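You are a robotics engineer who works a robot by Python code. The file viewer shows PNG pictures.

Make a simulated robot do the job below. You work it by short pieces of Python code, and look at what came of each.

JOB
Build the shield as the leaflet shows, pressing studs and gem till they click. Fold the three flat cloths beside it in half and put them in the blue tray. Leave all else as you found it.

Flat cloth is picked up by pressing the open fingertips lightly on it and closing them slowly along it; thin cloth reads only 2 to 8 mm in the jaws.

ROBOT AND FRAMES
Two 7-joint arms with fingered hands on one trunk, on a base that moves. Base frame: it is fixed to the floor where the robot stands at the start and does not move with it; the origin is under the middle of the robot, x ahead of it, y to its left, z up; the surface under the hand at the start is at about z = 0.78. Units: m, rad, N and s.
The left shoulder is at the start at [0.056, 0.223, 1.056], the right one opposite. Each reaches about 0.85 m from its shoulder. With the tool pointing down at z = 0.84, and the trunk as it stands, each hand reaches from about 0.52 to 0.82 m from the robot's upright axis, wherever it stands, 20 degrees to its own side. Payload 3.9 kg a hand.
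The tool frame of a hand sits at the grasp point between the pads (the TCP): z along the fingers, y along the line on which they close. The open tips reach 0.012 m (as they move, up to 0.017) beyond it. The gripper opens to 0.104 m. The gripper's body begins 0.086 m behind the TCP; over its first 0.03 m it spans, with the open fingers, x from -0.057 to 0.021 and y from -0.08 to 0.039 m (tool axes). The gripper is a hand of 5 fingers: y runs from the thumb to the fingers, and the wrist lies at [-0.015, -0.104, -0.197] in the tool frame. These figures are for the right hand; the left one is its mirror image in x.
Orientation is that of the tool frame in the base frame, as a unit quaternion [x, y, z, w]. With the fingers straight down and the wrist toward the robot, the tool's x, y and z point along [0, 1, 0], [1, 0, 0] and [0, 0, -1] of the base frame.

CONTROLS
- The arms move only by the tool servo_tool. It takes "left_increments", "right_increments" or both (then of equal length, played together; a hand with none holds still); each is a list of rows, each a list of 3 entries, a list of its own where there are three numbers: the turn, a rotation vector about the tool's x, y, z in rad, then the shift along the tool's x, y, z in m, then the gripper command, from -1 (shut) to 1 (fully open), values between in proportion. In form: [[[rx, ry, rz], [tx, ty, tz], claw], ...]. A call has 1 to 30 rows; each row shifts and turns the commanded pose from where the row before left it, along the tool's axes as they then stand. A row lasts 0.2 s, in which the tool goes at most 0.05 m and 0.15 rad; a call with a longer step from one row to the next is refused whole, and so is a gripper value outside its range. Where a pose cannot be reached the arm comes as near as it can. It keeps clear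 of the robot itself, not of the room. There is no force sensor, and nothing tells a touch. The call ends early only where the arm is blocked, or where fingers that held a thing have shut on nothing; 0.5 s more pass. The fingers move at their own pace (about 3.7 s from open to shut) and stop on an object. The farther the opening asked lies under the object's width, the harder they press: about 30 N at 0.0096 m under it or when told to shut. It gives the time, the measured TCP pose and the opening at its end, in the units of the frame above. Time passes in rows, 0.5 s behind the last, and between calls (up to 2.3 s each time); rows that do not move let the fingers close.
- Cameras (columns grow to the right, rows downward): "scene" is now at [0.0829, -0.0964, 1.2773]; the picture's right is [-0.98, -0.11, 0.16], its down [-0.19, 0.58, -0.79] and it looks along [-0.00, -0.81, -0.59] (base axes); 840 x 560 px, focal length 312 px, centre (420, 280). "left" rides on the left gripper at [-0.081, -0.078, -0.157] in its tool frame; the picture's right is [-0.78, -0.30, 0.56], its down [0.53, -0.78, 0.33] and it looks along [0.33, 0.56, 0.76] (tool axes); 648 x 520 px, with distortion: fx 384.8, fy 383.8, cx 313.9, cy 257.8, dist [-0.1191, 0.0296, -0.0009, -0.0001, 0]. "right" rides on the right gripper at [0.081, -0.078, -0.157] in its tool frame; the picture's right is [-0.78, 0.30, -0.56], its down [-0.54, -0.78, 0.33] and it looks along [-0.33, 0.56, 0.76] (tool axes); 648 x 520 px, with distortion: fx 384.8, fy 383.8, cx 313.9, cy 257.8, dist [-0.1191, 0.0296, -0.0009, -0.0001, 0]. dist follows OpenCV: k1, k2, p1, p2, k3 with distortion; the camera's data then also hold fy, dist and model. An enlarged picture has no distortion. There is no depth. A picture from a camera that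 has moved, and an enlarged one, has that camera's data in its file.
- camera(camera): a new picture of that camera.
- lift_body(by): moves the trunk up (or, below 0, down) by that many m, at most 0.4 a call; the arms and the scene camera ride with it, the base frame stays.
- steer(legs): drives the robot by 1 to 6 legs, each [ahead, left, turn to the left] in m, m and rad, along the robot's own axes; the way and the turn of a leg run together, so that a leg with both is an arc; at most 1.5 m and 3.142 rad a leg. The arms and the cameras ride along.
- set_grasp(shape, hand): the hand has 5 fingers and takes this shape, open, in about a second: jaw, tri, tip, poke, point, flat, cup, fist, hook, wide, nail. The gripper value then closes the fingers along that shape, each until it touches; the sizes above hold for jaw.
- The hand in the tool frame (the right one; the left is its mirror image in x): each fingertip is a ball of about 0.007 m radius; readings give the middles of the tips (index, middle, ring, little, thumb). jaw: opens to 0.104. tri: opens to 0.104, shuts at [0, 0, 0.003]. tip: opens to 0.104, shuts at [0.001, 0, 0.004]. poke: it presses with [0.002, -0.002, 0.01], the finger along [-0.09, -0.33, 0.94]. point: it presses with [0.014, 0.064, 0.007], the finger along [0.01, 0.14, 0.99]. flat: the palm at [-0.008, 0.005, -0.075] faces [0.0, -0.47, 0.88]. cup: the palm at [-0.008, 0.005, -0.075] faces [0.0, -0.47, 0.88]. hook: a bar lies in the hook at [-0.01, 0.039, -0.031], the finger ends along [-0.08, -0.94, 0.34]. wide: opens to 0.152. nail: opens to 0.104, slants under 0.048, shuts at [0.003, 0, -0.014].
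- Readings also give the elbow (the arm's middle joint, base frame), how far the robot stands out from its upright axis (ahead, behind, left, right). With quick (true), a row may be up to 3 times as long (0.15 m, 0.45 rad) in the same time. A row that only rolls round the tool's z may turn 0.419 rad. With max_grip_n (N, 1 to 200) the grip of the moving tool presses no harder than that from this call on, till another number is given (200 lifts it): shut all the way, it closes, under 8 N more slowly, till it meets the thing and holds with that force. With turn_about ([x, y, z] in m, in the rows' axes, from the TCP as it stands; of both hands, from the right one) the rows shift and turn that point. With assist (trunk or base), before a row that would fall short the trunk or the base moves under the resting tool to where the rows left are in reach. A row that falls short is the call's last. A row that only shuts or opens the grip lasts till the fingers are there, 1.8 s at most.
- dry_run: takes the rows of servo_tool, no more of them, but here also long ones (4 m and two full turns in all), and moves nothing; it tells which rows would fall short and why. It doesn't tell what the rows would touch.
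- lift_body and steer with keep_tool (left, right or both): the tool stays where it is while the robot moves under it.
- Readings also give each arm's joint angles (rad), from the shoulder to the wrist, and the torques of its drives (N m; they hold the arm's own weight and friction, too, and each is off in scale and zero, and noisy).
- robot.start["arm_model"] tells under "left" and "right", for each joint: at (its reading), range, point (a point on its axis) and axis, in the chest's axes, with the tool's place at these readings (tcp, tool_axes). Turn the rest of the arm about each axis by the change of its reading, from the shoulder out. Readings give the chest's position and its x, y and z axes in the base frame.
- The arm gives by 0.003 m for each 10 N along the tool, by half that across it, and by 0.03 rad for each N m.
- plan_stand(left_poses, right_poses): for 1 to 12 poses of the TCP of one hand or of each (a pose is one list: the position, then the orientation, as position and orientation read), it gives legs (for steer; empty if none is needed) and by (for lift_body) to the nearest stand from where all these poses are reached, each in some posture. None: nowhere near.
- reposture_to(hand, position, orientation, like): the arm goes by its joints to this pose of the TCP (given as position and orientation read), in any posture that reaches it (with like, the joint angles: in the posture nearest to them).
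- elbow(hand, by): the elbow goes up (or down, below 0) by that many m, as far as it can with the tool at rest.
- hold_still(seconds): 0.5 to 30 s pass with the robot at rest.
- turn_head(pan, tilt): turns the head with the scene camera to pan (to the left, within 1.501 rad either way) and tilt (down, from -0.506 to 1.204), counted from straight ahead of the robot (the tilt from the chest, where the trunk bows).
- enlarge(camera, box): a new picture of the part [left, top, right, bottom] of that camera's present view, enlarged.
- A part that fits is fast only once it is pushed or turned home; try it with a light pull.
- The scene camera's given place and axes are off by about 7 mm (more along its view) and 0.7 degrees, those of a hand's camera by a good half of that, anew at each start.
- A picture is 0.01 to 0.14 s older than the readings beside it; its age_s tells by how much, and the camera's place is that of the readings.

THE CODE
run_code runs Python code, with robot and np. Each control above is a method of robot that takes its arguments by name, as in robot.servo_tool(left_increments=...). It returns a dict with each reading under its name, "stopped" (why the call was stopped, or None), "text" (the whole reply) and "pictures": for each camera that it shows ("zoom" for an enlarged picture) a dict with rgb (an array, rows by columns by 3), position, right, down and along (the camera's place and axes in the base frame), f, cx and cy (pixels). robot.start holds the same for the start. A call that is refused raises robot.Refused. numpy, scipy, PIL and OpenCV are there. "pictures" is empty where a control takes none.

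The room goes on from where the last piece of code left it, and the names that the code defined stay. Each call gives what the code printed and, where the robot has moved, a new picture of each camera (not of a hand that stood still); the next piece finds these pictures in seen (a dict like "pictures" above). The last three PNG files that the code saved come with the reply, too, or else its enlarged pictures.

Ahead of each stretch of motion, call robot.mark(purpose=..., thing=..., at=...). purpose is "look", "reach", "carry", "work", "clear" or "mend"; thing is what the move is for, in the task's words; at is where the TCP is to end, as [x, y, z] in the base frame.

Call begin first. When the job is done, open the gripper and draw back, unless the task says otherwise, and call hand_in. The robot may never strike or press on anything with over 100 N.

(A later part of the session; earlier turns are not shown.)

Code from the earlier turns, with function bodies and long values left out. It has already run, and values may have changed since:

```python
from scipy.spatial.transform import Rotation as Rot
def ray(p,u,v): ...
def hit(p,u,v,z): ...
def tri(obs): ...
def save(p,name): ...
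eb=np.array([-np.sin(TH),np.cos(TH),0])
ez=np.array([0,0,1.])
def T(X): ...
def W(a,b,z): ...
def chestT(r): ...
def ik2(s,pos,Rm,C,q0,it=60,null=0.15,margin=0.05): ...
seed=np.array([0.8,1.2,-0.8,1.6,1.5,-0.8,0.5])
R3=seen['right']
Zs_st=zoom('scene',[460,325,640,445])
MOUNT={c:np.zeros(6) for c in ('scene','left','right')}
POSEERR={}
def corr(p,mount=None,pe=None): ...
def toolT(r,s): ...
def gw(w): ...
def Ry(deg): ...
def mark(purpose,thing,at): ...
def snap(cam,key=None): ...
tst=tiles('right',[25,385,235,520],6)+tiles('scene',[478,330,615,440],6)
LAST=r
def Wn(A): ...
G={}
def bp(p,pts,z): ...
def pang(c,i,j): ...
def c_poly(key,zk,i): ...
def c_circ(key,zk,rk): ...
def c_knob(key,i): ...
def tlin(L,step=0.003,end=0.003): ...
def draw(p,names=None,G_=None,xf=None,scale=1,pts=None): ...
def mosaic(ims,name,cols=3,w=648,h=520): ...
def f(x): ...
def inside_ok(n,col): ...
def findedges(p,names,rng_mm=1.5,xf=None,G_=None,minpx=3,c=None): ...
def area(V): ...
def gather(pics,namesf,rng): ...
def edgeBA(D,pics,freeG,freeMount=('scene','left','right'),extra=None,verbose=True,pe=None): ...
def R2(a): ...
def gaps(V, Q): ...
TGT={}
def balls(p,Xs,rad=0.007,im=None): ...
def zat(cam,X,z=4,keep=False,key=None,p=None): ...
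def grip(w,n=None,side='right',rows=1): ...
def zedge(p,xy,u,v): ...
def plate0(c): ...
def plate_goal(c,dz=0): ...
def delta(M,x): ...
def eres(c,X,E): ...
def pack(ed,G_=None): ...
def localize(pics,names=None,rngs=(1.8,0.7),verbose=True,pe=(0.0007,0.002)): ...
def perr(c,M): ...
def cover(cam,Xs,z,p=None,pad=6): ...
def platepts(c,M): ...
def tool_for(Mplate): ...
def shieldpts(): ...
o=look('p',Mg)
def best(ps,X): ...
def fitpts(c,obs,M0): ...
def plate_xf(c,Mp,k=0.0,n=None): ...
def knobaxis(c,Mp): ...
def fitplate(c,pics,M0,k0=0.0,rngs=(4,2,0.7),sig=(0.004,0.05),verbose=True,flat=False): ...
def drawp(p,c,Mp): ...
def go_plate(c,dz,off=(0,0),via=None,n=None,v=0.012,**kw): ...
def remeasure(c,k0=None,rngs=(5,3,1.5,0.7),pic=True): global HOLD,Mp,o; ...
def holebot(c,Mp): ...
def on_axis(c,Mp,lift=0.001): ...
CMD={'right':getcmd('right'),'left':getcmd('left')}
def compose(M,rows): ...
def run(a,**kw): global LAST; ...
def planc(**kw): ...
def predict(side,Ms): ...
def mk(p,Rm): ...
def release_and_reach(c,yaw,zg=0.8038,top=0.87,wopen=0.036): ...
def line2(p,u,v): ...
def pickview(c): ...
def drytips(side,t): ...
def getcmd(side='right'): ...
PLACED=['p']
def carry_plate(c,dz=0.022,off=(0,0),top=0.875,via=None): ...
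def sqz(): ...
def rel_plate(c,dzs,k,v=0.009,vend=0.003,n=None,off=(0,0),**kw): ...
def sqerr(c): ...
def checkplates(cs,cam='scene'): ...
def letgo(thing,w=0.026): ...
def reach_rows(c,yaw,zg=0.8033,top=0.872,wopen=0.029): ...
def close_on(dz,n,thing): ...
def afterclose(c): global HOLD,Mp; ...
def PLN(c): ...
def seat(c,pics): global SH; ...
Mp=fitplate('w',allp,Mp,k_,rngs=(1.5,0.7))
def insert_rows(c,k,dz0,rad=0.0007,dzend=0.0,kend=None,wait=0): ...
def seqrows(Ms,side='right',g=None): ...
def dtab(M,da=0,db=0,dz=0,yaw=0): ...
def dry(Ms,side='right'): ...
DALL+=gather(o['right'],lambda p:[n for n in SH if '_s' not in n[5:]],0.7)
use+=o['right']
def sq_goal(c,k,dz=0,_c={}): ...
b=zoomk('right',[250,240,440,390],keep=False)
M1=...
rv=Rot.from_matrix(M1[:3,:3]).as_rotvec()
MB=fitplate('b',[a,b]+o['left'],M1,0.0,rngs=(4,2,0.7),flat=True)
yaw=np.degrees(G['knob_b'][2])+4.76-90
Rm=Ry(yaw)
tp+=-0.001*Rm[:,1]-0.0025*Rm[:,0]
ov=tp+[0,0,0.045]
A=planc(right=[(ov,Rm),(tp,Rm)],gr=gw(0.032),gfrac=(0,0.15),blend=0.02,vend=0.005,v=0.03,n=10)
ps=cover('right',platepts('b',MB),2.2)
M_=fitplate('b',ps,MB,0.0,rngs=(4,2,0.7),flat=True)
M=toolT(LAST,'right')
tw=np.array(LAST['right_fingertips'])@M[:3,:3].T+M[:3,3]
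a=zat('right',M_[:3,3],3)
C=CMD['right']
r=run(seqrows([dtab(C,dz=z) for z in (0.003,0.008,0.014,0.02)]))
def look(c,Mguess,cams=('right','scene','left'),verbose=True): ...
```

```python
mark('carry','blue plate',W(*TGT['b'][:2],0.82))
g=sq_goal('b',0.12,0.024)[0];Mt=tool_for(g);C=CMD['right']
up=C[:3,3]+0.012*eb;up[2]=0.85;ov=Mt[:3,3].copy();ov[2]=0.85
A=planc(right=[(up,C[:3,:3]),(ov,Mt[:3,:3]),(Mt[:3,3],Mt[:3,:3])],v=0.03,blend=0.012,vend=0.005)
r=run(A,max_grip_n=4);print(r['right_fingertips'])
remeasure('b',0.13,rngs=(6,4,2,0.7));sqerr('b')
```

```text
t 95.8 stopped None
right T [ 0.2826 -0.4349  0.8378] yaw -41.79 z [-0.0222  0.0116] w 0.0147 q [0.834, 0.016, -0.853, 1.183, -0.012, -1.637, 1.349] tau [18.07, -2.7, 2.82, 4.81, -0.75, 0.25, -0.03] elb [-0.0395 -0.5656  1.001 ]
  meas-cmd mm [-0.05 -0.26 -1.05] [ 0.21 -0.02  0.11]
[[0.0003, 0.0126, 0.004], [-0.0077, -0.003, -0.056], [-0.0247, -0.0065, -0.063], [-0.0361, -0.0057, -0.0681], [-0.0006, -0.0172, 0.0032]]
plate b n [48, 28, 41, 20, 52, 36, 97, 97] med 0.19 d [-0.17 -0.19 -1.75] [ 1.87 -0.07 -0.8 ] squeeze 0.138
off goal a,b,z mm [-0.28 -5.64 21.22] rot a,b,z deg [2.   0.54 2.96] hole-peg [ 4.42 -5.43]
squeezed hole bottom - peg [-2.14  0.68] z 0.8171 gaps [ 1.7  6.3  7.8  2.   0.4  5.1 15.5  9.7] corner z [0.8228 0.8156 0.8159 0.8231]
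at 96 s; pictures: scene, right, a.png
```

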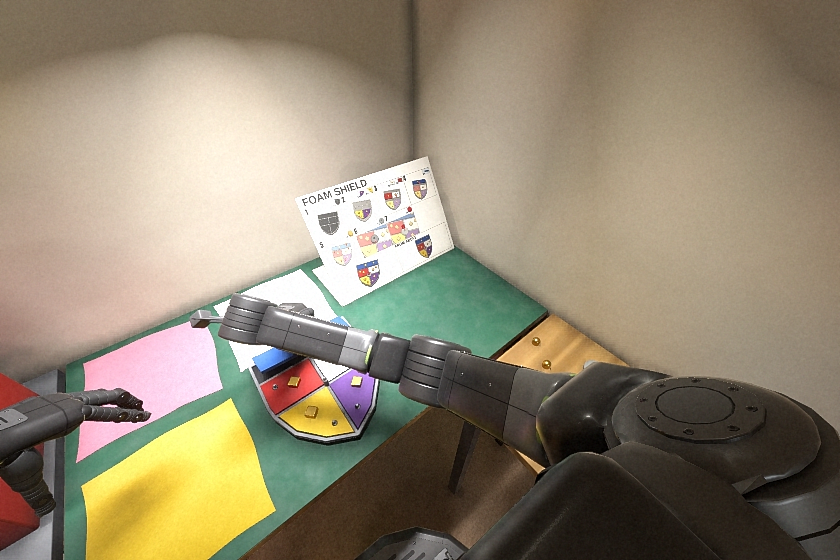

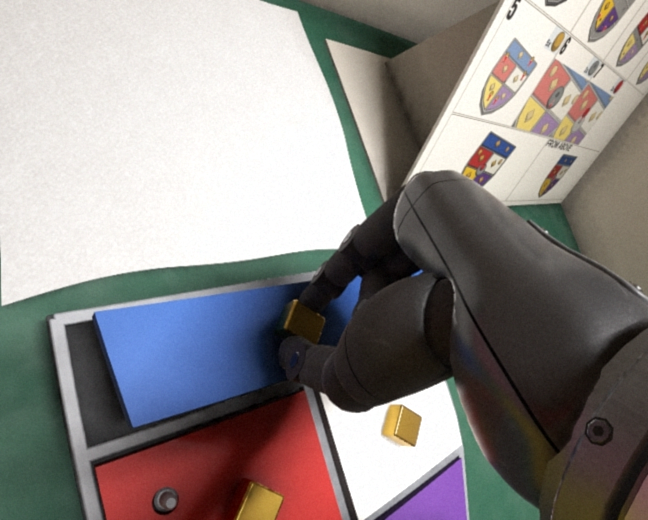

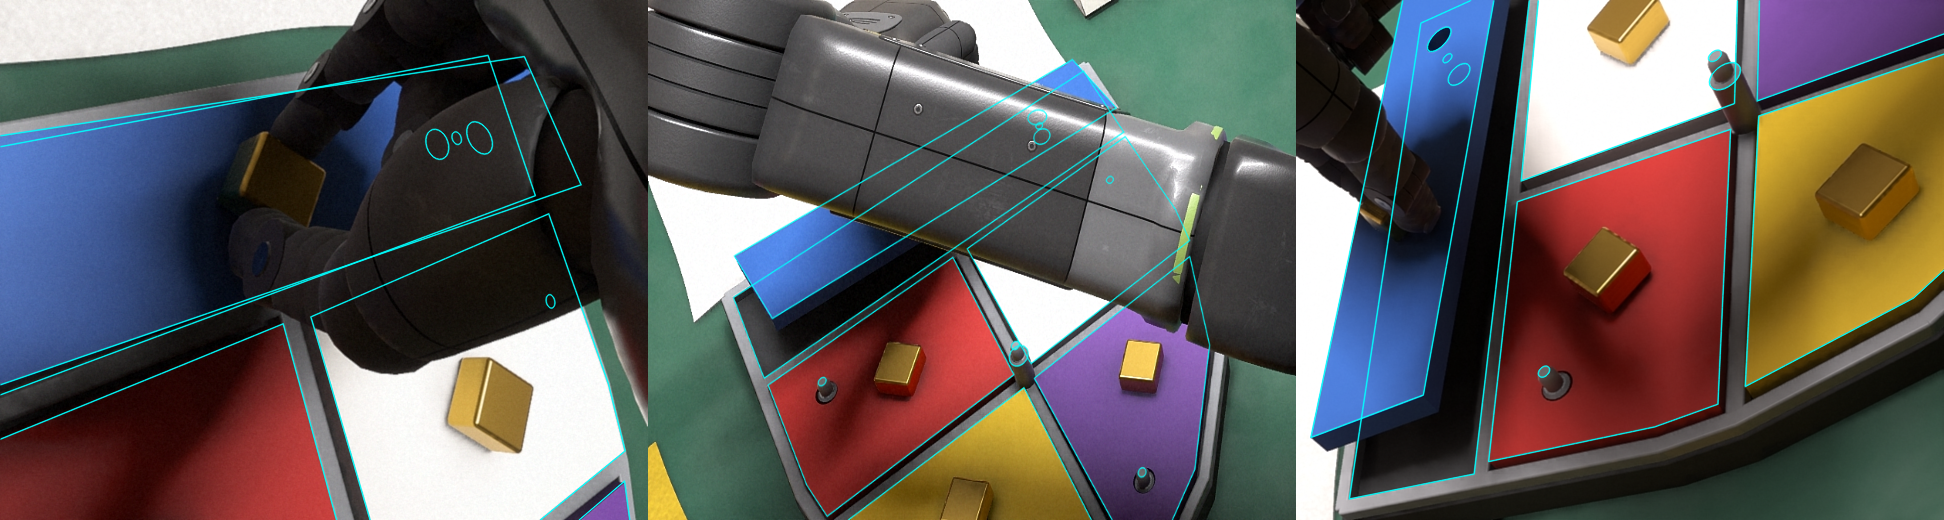

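```python
r=rel_plate('b',[0.0205,0.0105],0.138,v=0.005)
remeasure('b',0.138,rngs=(5,3,1.5,0.7));sqerr('b')
```

```text
t 97.4 stopped None
right T [ 0.2833 -0.4343  0.8272] yaw -41.06 z [-0.0108 -0.0267] w 0.0147 q [0.829, 0.005, -0.883, 1.15, -0.045, -1.614, 1.356] tau [17.16, -2.72, 2.68, 4.9, -0.88, 0.21, 0.04] elb [-0.0411 -0.5609  0.999 ]
  meas-cmd mm [ 0.26  0.25 -1.03] [ 0.01  0.01 -0.19]
plate b n [46, 23, 41, 17, 55, 31, 86, 93] med 0.12 d [ 0.08 -0.21  0.17] [-0.04  0.05 -0.  ] squeeze 0.146
off goal a,b,z mm [ 0.67 -5.56 10.67] rot a,b,z deg [-0.25 -0.01  3.7 ] hole-peg [ 6.56 -5.35]
squeezed hole bottom - peg [-0.37  0.67] z 0.8098 gaps [ 1.5  4.3  8.4  1.7  2.7  5.5 16.5  9.8] corner z [0.8091 0.81   0.81   0.8091]
at 97 s; pictures: scene, right, a.png
```

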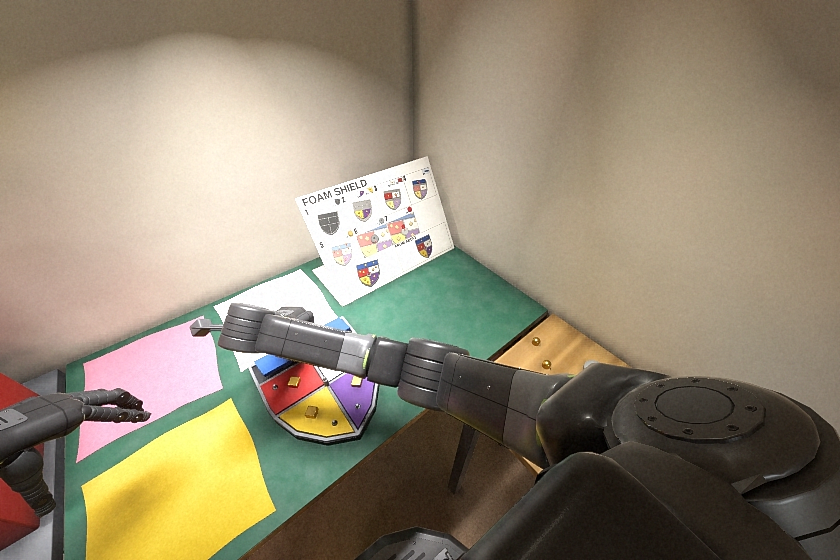

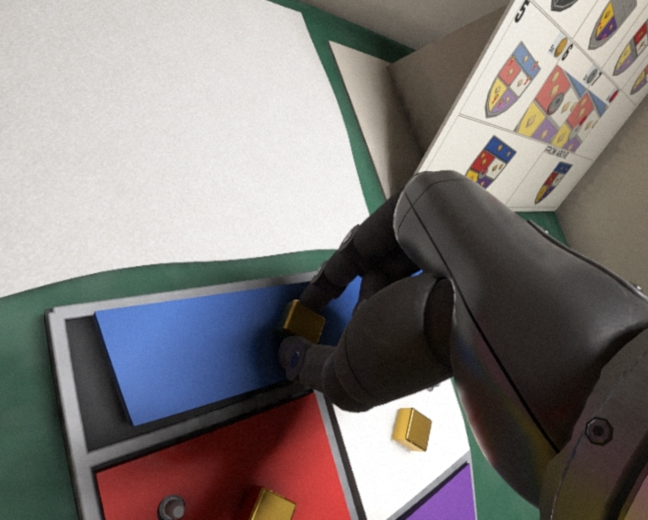

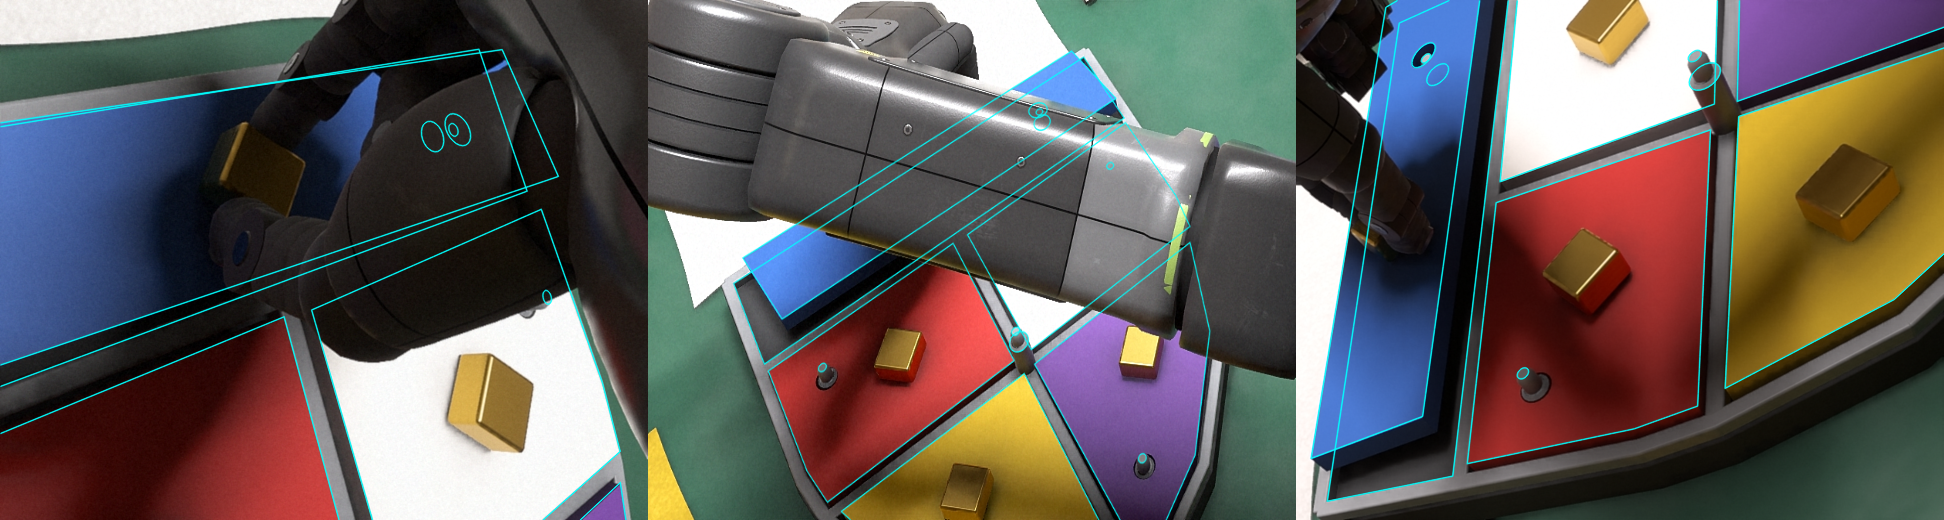

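```python
C=CMD['right'];Ms=[]
for i in range(14):
    k_=round(0.062+0.084*np.exp(-0.2*(i+2)/2.6),3);Ms.append(sq_goal('b',k_,0.0100)[0]@np.linalg.inv(Mp)@C)
r=run(seqrows(Ms),max_grip_n=1.5)
remeasure('b',k_,rngs=(6,4,2,0.7));sqerr('b');print(k_)
```

```text
t 100.4 stopped None
right T [ 0.2827 -0.4335  0.827 ] yaw -42.01 z [-0.0116 -0.0222] w 0.0144 q [0.829, -0.002, -0.878, 1.145, -0.052, -1.621, 1.368] tau [17.91, -2.57, 2.82, 4.5, -0.85, 0.01, 0.07] elb [-0.0409 -0.5587  0.999 ]
  meas-cmd mm [ 0.5  -0.57 -0.54] [ 0.01  0.02 -0.08]
plate b n [46, 25, 41, 17, 57, 30, 85, 93] med 0.14 d [-0.06 -0.17 -0.24] [0.64 0.79 0.14] squeeze 0.122
off goal a,b,z mm [ 0.09 -4.86 10.25] rot a,b,z deg [0.36 0.96 2.9 ] hole-peg [ 4.72 -4.71]
squeezed hole bottom - peg [-1.16  0.49] z 0.8086 gaps [ 1.8  4.8  7.1  1.7  1.5  4.5 14.1  8.6] corner z [0.8092 0.808  0.8087 0.8099]
0.088
at 100 s; pictures: scene, a.png
```

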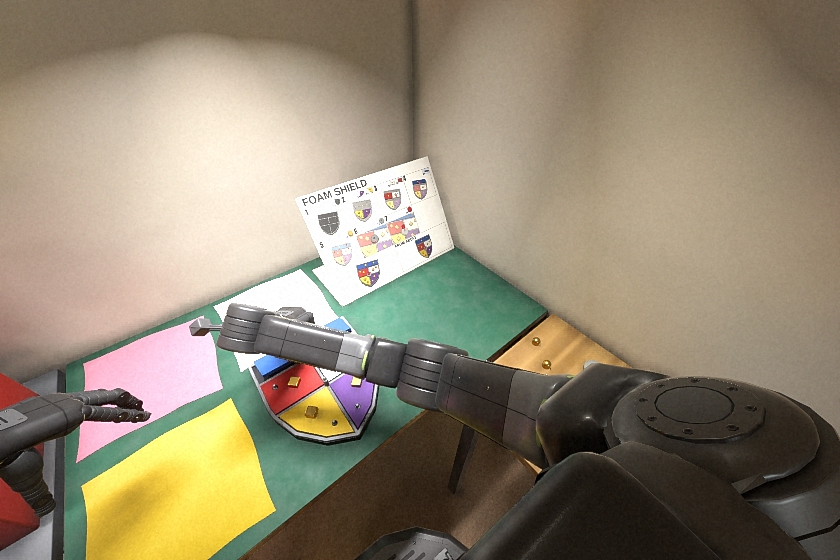

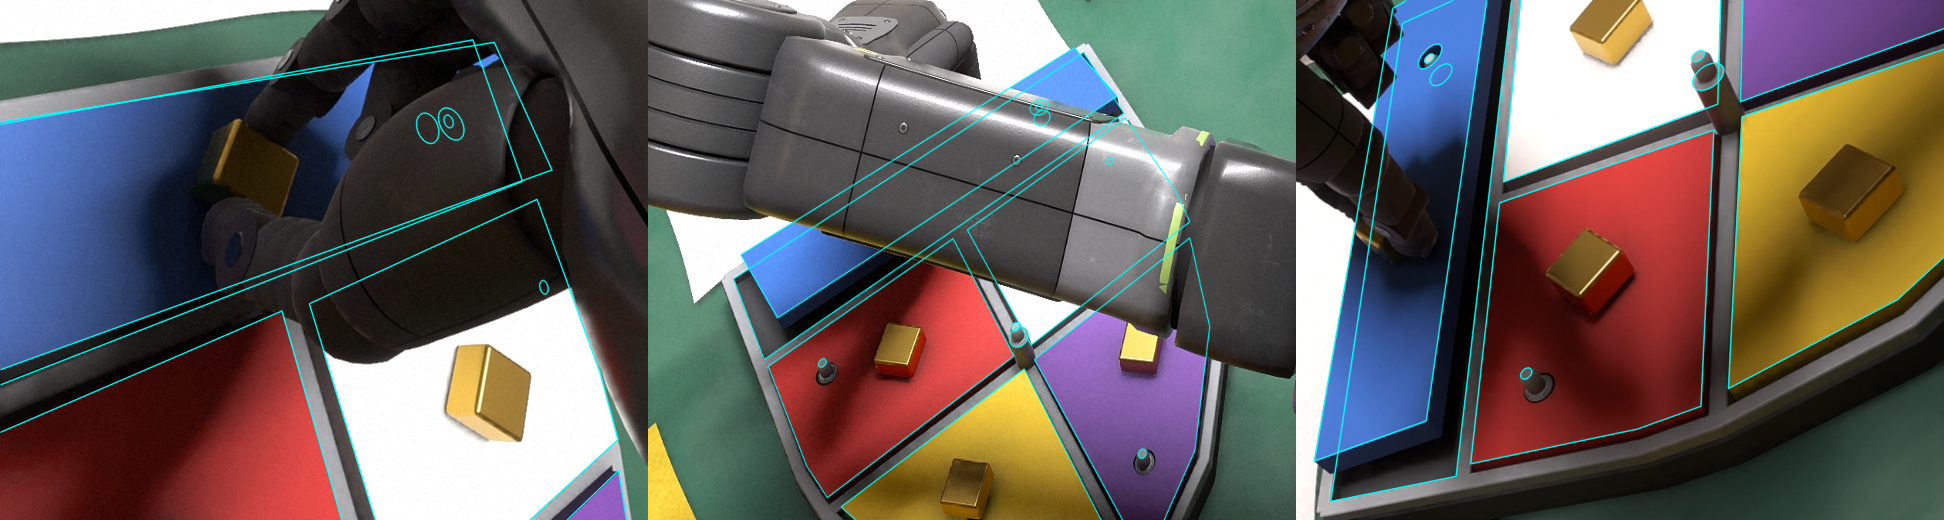

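```python
C=CMD['right'];Ms=[]
for i in range(8):
    k_=round(0.122-0.045*(i+1)/8,3);Ms.append(sq_goal('b',k_,0.0096)[0]@np.linalg.inv(Mp)@C)
r=run(seqrows(Ms),max_grip_n=1)
remeasure('b',k_,rngs=(6,4,2,0.7));sqerr('b');print(k_)
```

```text
t 102.2 stopped None
right T [ 0.2816 -0.4315  0.8257] yaw -42.58 z [ 0.0054 -0.03  ] w 0.0153 q [0.82, -0.005, -0.887, 1.15, -0.072, -1.623, 1.389] tau [18.01, -3.01, 2.8, 4.77, -0.88, 0.09, 0.08] elb [-0.0425 -0.5571  0.997 ]
  meas-cmd mm [-0.26 -0.06 -1.19] [-0.1   0.03 -0.06]
plate b n [45, 20, 40, 13, 68, 27, 78, 90] med 0.20 d [ 0.39  0.17 -0.15] [-0.68 -4.67  0.  ] squeeze 0.083
off goal a,b,z mm [-0.56 -2.6   8.78] rot a,b,z deg [ 0.72 -4.67  2.32] hole-peg [ 3.21 -2.47]
squeezed hole bottom - peg [0.13 1.17] z 0.8063 gaps [2.2 2.5 6.3 2.3 2.8 3.1 9.4 5.3] corner z [0.8109 0.8077 0.8037 0.8069]
0.077
at 102 s; pictures: scene, a.png
```

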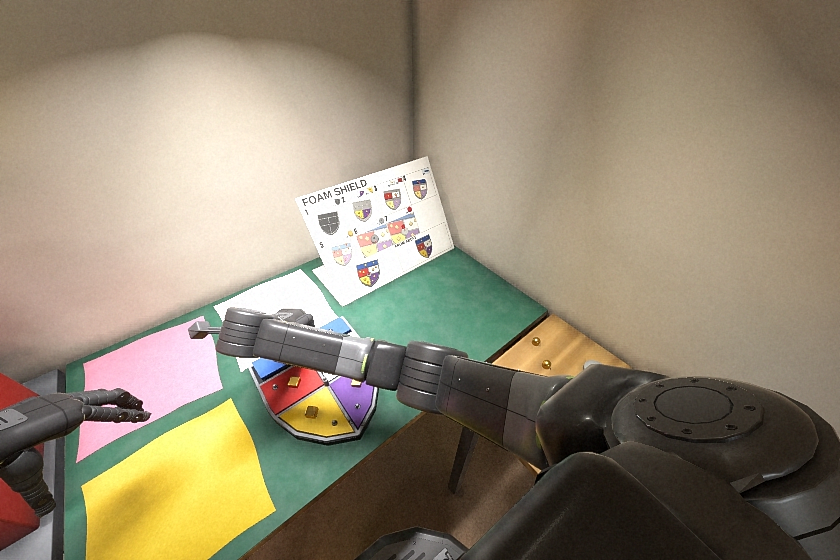

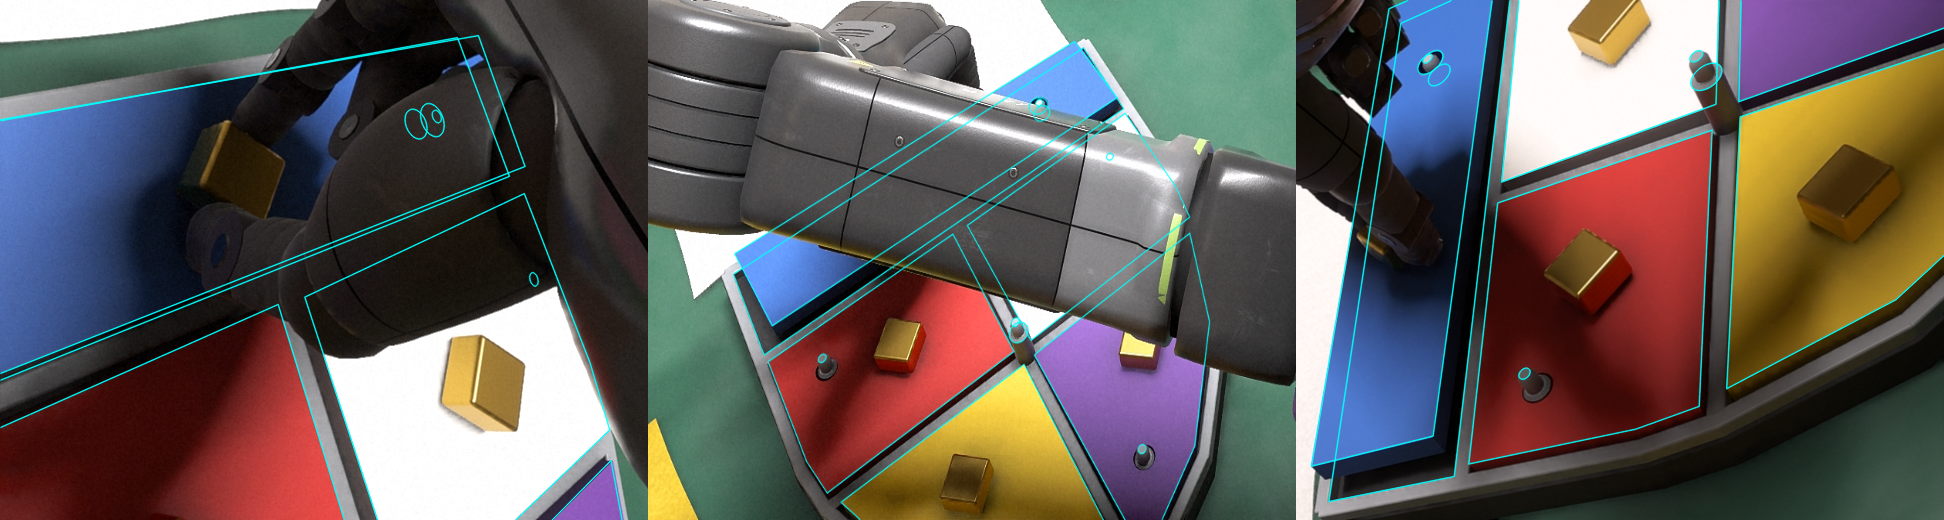

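```python
def leveled(Mp):
    piv=Mp[:3,3]+Mp[:3,2]*0.006;n=Mp[:3,2];ax=np.cross(n,ez);Rl=Rot.from_rotvec(ax).as_matrix();N=Mp.copy();N[:3,:3]=Rl@Mp[:3,:3];N[:3,3]=piv+Rl@(Mp[:3,3]-piv);return N
ML=leveled(Mp);C=CMD['right'];Ms=[]
seq=[(0.0085,0,0,0.075),(0.0078,0.0005,0,0.07),(0.007,0,-0.0006,0.066),(0.0062,-0.0005,0,0.063),(0.0054,0,0.0005,0.06),(0.0045,0,0,0.057),(0.003,0,0,0.055),(0.0015,0,0,0.053),(0.0003,0,0,0.05)]
for dz,da,db,kk in seq: Ms.append(dtab(sq_goal('b',kk,dz)[0],da,db)@np.linalg.inv(ML)@C)
r=run(seqrows(Ms))
HOLD=np.linalg.inv(toolT(LAST,'right'))@sq_goal('b',0.05,0.001)[0]
remeasure('b',0.05,rngs=(6,4,2,0.7));sqerr('b')
```

```text
t 104.4 stopped None
right T [ 0.283  -0.431   0.8175] yaw -43.53 z [ 0.0074 -0.0262] w 0.015 q [0.817, -0.017, -0.883, 1.115, -0.082, -1.602, 1.41] tau [17.05, -2.56, 2.5, 5.36, -0.82, 0.13, 0.03] elb [-0.0438 -0.5534  0.996 ]
  meas-cmd mm [ 0.2   0.   -0.93] [ 0.06 -0.19 -0.12]
plate b n [46, 19, 43, 12, 67, 28, 69, 88] med 0.26 d [ 0.21 -0.31 -0.48] [-0.26 -0.32  0.35] squeeze 0.079
off goal a,b,z mm [ 0.25 -2.48  0.52] rot a,b,z deg [-0.15 -0.38  1.8 ] hole-peg [ 3.15 -2.38]
squeezed hole bottom - peg [-0.44  1.01] z 0.7995 gaps [1.2 3.3 5.9 2.3 1.8 3.8 9.  5.5] corner z [0.7993 0.7998 0.7995 0.799 ]
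at 104 s; pictures: scene, right, a.png
```

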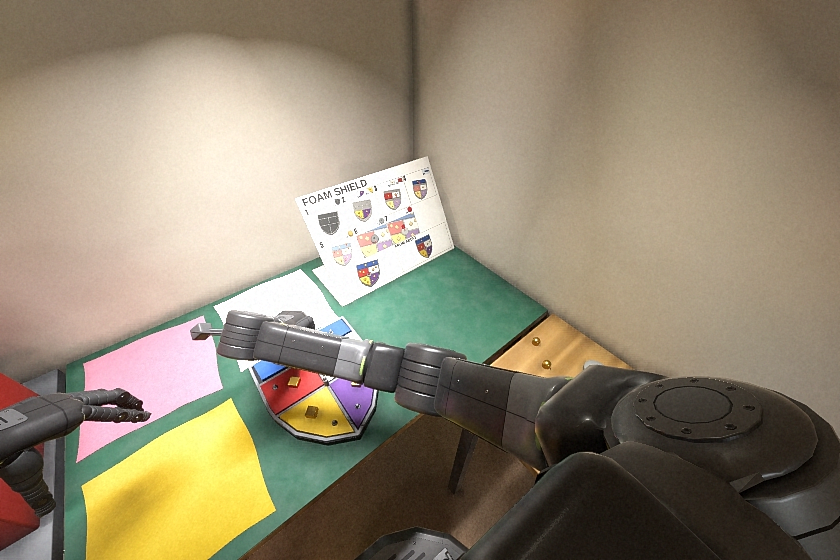

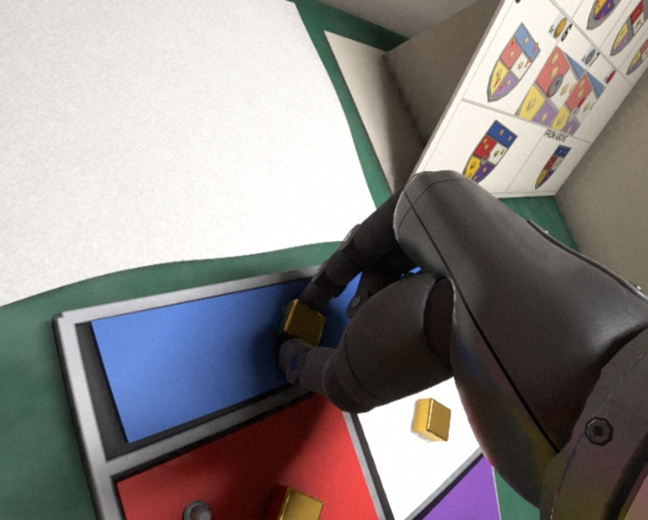

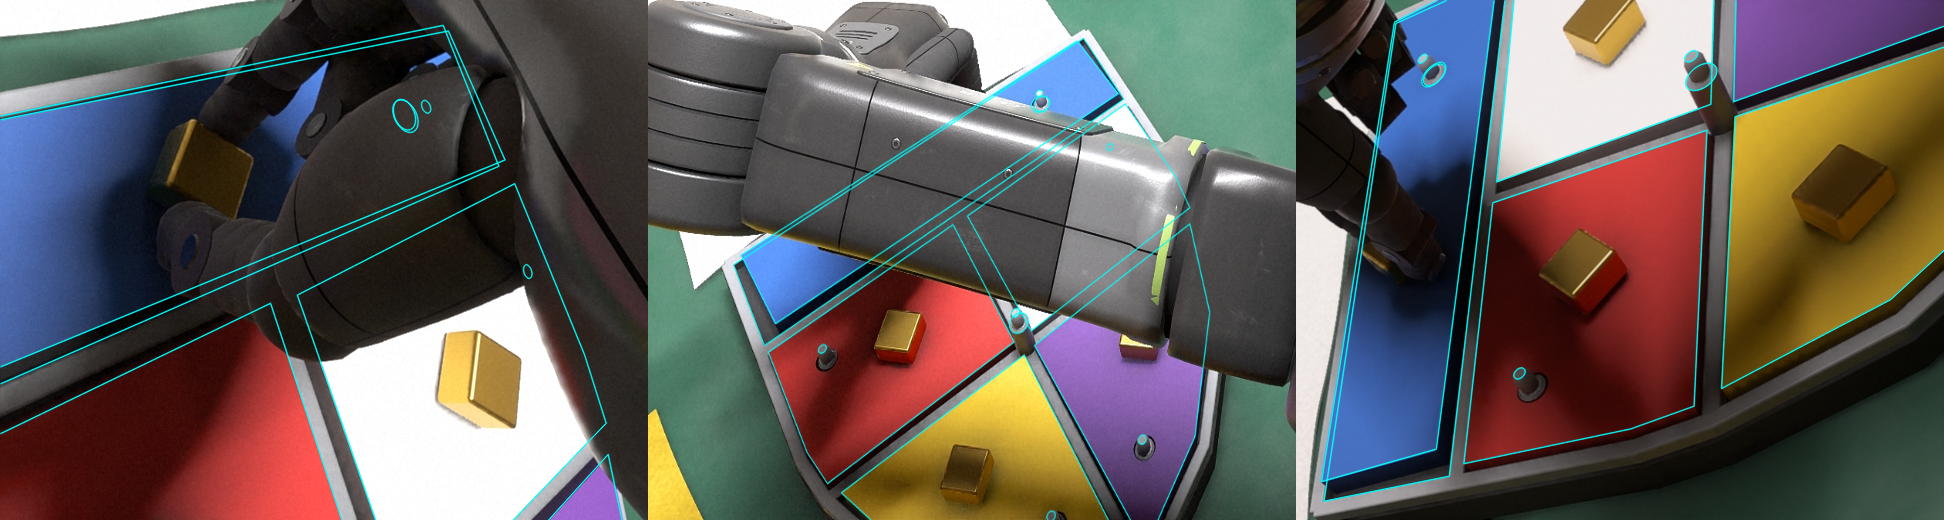

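```python
print(MOUNT['right'][:3]*1e3,G['z_pl'],G['peg_c'])
Gold={k:v.copy() for k,v in G.items()};Mold={k:v.copy() for k,v in MOUNT.items()};Pold={k:v.copy() for k,v in POSEERR.items()}
freeG=[k for k in G if k[:3] not in('sp_','sz_')]
r_=edgeBA(DALL,use,freeG,pe=(0.0006,0.0015))
print({k:((G[k]-Gold[k])*1e3).round(2).tolist() for k in ('z_pl','z_r','z_pg','z_co','peg_c','peg_b','peg_y','hole_w')})
mosaic([p['rgb'] for p in tst[:6]],'a.png');mosaic([p['rgb'] for p in tst[6:]],'b.png',2,840,560)
```

```text
[3.0228 3.6291 0.9036] [0.7924] [ 0.1647 -0.4455]
scene [-1.1212 -2.2111  0.1082] [0.247  0.1453 0.3115] sd [0.9777 1.4264 1.3575]
left [ 0.8658 -1.7017  0.4695] [-0.0982  0.2717  0.5424] sd [1.0932 0.8825 1.3284]
right [2.7056 3.7165 0.6553] [ 0.1831 -0.2515 -0.0384] sd [0.9739 0.6096 1.2548]
left3 1283 med 0.13 [ 0.04 -0.16 -0.03] [ 0.014  0.023 -0.015]
left4 1008 med 0.09 [0.04 0.03 0.01] [ 0.011 -0.006 -0.026]
right20 379 med 0.21 [ 0.02  0.13 -0.16] [-0.026  0.003  0.012]
right22 328 med 0.07 [0.19 0.01 0.25] [-0.038 -0.016  0.024]
right27 386 med 0.19 [-0.18  0.03  0.1 ] [-0.037 -0.009 -0.01 ]
right29 248 med 0.12 [-0.22  0.44 -0.04] [ 0.046 -0.011  0.019]
right3 1740 med 0.10 [-0.4  -0.18 -0.59] [ 0.142  0.087 -0.097]
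right33 469 med 0.15 [-0.1   0.04  0.18] [-0.056 -0.071  0.01 ]
right35 88 med 0.11 [ 0.25 -0.36  0.6 ] [-0.036 -0.01   0.025]
right4 1528 med 0.12 [ 0.02 -0.04 -0.19] [-0.059 -0.007  0.012]
right5 599 med 0.11 [ 0.32  0.03 -0.16] [-0.045 -0.027  0.021]
scene3 2955 med 0.09 [ 0.03 -0.01  0.02] [-0.004 -0.007 -0.009]
{'z_pl': [-0.24], 'z_r': [-0.05], 'z_pg': [-0.08], 'z_co': [-0.06], 'peg_c': [-0.12, 0.09], 'peg_b': [-0.25, -0.02], 'peg_y': [-0.07, 0.2], 'hole_w': [-0.83, 0.3]}
at 104 s; pictures: a.png, b.png
```

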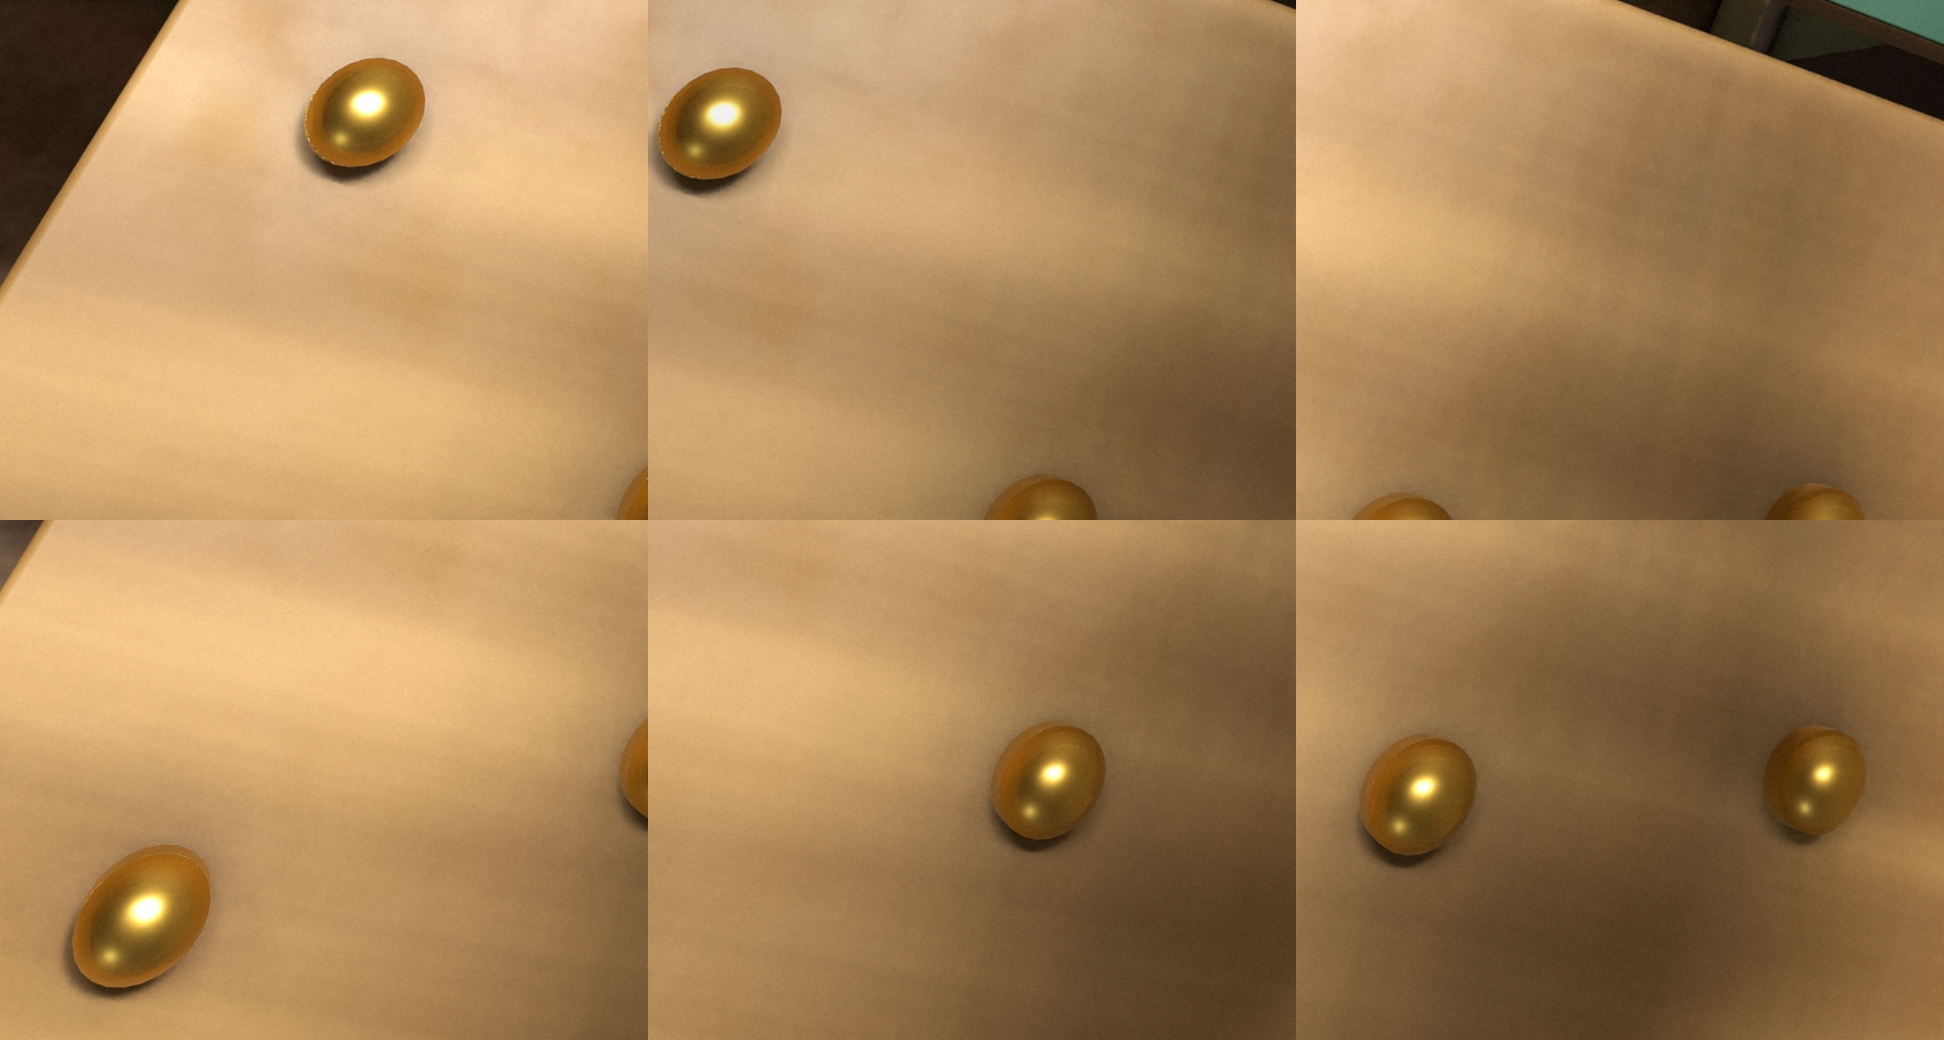

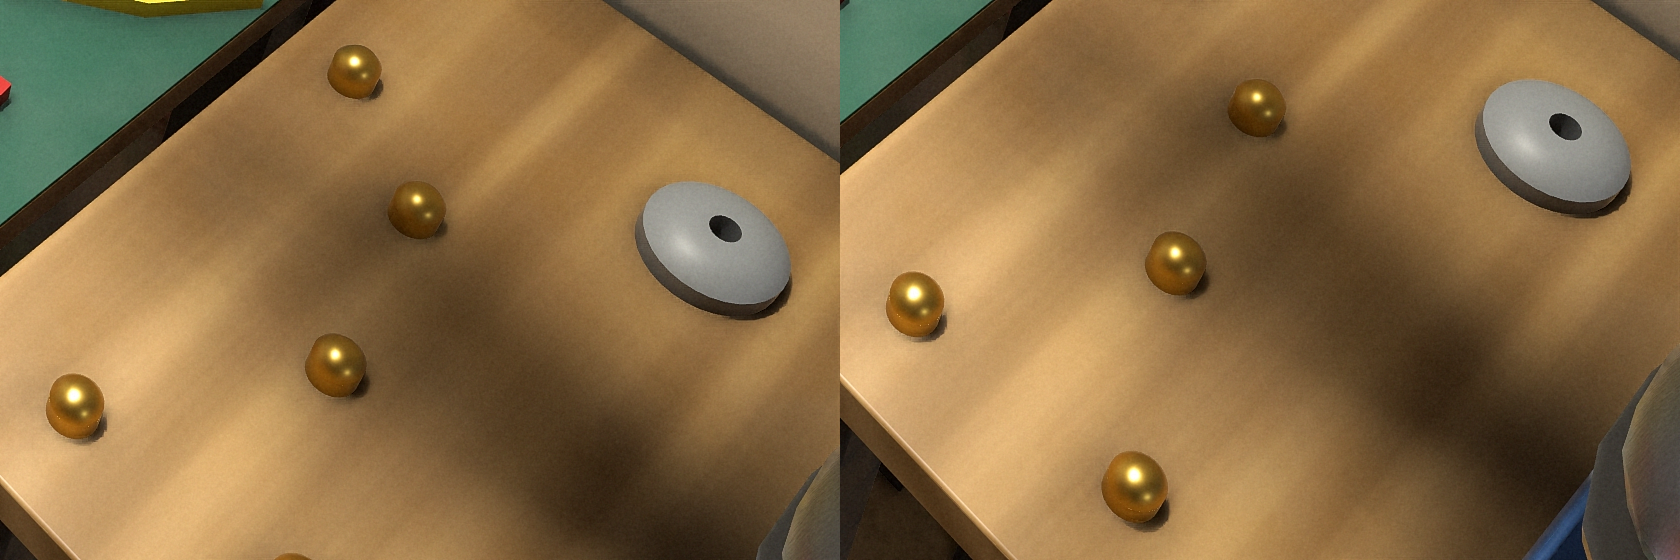

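```python
c_=[corr(p) for p in tst]
ST={}
for n,ob_ in {1:[(0,365,112),(6,75,406)],2:[(3,141,396),(7,294,487)],3:[(4,400,260),(6,336,365)],4:[(5,519,260),(6,416,209)]}.items():
    X,res=tri([(c_[i],u,v) for i,u,v in ob_]);ST[n]=X;print(n,T(X),res*1e3)
zs=np.mean([X[2] for X in ST.values()]);ST[5]=hit(c_[6],354,71,zs);print(5,T(ST[5]))
def angw(c,u0,v0,u1,v1): return np.arccos(ray(c,u0,v0)[1]@ray(c,u1,v1)[1])
print('dia',angw(c_[6],47,406,104,406)*np.linalg.norm(ST[1]-c_[6]['position']),'long',angw(c_[6],75,374,77,439)*np.linalg.norm(ST[1]-c_[6]['position']))
print('boss hole',T(hit(c_[6],725,228,zs+0.008)),'dia',np.linalg.norm(hit(c_[6],645,200,zs)-hit(c_[6],788,280,zs)))
print('side corner',T(tri([(corr(R3),73,341),(corr(Zs_st),0,300)])[0]))
C=chestT(LAST)
for n,X in list(ST.items())+[('boss',hit(c_[6],725,228,zs+0.008))]:
    o_=[]
    for y in range(-90,91,22):
        q,e,m,P=ik2('right',np.r_[X[:2],0.795],Ry(y),C,seed)
        o_.append('%3d:%.2f/%.2f'%(y,m,T(P[3])[1]) if e<1e-3 else '       .      ')
    print(n,' '.join(o_))
for c in 'pywrbc':
    o_=[]
    for y in range(-90,91,22):
        q,e,m,P=ik2('right',W(*G['peg_'+c],0.822),Ry(y),C,seed)
        o_.append('%3d:%.2f/%.2f'%(y,m,T(P[3])[1]) if e<1e-3 else '       .      ')
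    print(c,' '.join(o_))
```

```text
1 [-0.0699 -0.7032  0.7875] [0.0977 0.0977]
2 [-0.1585 -0.7116  0.7879] [0.1426 0.1426]
3 [-0.1194 -0.788   0.7879] [0.0141 0.0141]
4 [-0.1004 -0.8653  0.7881] [0.2527 0.2527]
5 [-0.0462 -0.9006  0.7879]
dia 0.01985432361434279 long 0.02164888359282825
boss hole [-0.1805 -0.9433  0.7959] dia 0.05308272674291736
side corner [-0.0187 -0.6668  0.7925]
1 -90:0.08/-0.84 -68:0.17/-0.85 -46:0.14/-0.87 -24:0.16/-0.88  -2:0.23/-0.88  20:0.33/-0.88  42:0.44/-0.88  64:0.55/-0.88  86:0.65/-0.88
2 -90:0.08/-0.86        .              .       -24:0.09/-0.88  -2:0.17/-0.87  20:0.09/-0.85  42:0.32/-0.86  64:0.38/-0.87  86:0.51/-0.88
3 -90:0.24/-0.88 -68:0.20/-0.88 -46:0.21/-0.88 -24:0.28/-0.87  -2:0.38/-0.86  20:0.50/-0.87  42:0.28/-0.87  64:0.21/-0.88  86:0.42/-0.88
4 -90:0.42/-0.88 -68:0.39/-0.88 -46:0.42/-0.88 -24:0.50/-0.87  -2:0.63/-0.87  20:0.28/-0.86  42:0.08/-0.87  64:0.13/-0.88  86:0.44/-0.88
5 -90:0.62/-0.88 -68:0.57/-0.88 -46:0.59/-0.88 -24:0.68/-0.88  -2:0.81/-0.88  20:0.05/-0.88  42:0.06/-0.88  64:0.50/-0.87  86:0.56/-0.86
boss -90:0.46/-0.87 -68:0.53/-0.87 -46:0.37/-0.85 -24:0.25/-0.83  -2:0.21/-0.81  20:0.19/-0.83  42:0.13/-0.86        .        86:0.20/-0.88
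p        .       -68:0.08/-0.67        .       -24:0.25/-0.72  -2:0.36/-0.76  20:0.37/-0.78  42:0.45/-0.80  64:0.57/-0.80  86:0.72/-0.78
y        .       -68:0.09/-0.62        .       -24:0.17/-0.68  -2:0.42/-0.72  20:0.41/-0.75  42:0.47/-0.76  64:0.58/-0.77  86:0.72/-0.75
w -90:0.07/-0.63 -68:0.17/-0.66 -46:0.36/-0.70 -24:0.60/-0.73  -2:0.83/-0.75  20:0.89/-0.77  42:1.01/-0.77  64:0.99/-0.75  86:0.75/-0.72
r -90:0.10/-0.46 -68:0.15/-0.51 -46:0.26/-0.55 -24:0.44/-0.59  -2:0.64/-0.63  20:0.72/-0.66  42:0.76/-0.67  64:0.73/-0.66  86:0.64/-0.63
b -90:0.21/-0.56 -68:0.30/-0.61 -46:0.46/-0.65 -24:0.68/-0.69  -2:0.91/-0.71  20:0.96/-0.73  42:0.94/-0.72  64:0.85/-0.70  86:0.58/-0.65
c -90:0.10/-0.60 -68:0.07/-0.63 -46:0.15/-0.65 -24:0.37/-0.69  -2:0.64/-0.72  20:0.67/-0.74  42:0.75/-0.75  64:0.89/-0.75  86:0.89/-0.73
at 104 s; pictures: none, as the robot has not moved
```

```python
letgo('blue plate',0.026);PLACED.append('b')
def reach_over(X,yaw,zend,top=0.87,w=0.033,Rm=None,v=0.045):
    C=CMD['right'];up=C[:3,3].copy();up[2]=max(top,up[2]+0.001);Rm=Ry(yaw) if Rm is None else Rm;ov=np.r_[X[:2],max(top,zend+0.02)]
    return planc(right=[(up,C[:3,:3]),(ov,Rm),(np.r_[X[:2],zend],Rm)],gr=gw(w),gfrac=(0,0.3),blend=0.035,vend=0.006,v=v)
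A=reach_over(ST[1],35,0.822);d=robot.dry_run(**A);assert 'every row' in d['text'],d['text']
mark('reach','stud',np.r_[ST[1][:2],0.822]);r=run(A)
a=zat('right',ST[1],6);b=zat('right',ST[2],6);c=zat('right',ST[3],6);mosaic([a['rgb'],b['rgb'],c['rgb']],'a.png')
```

```text
t 105.7 stopped None
right T [ 0.283  -0.431   0.8175] yaw -43.53 z [ 0.0074 -0.0262] w 0.0258 q [0.817, -0.017, -0.883, 1.117, -0.082, -1.602, 1.41] tau [17.53, -2.16, 2.38, 4.86, -0.8, 0.08, 0.05] elb [-0.0435 -0.5543  0.996 ]
  meas-cmd mm [ 0.23 -0.09 -0.93] [ 0.06 -0.19 -0.12]
t 109.6 stopped None
right T [-0.0711 -0.7044  0.8203] yaw 35.03 z [-0.0013  0.0025] w 0.0318 q [0.012, 1.749, -0.967, 2.18, 0.34, -0.068, 0.768] tau [5.62, 12.01, 3.4, 1.69, -0.08, 0.44, 0.04] elb [-0.3024 -0.8805  1.257 ]
  meas-cmd mm [-1.24 -1.22 -1.7 ] [0.16 0.02 0.03]
at 110 s; pictures: scene, right, a.png
```

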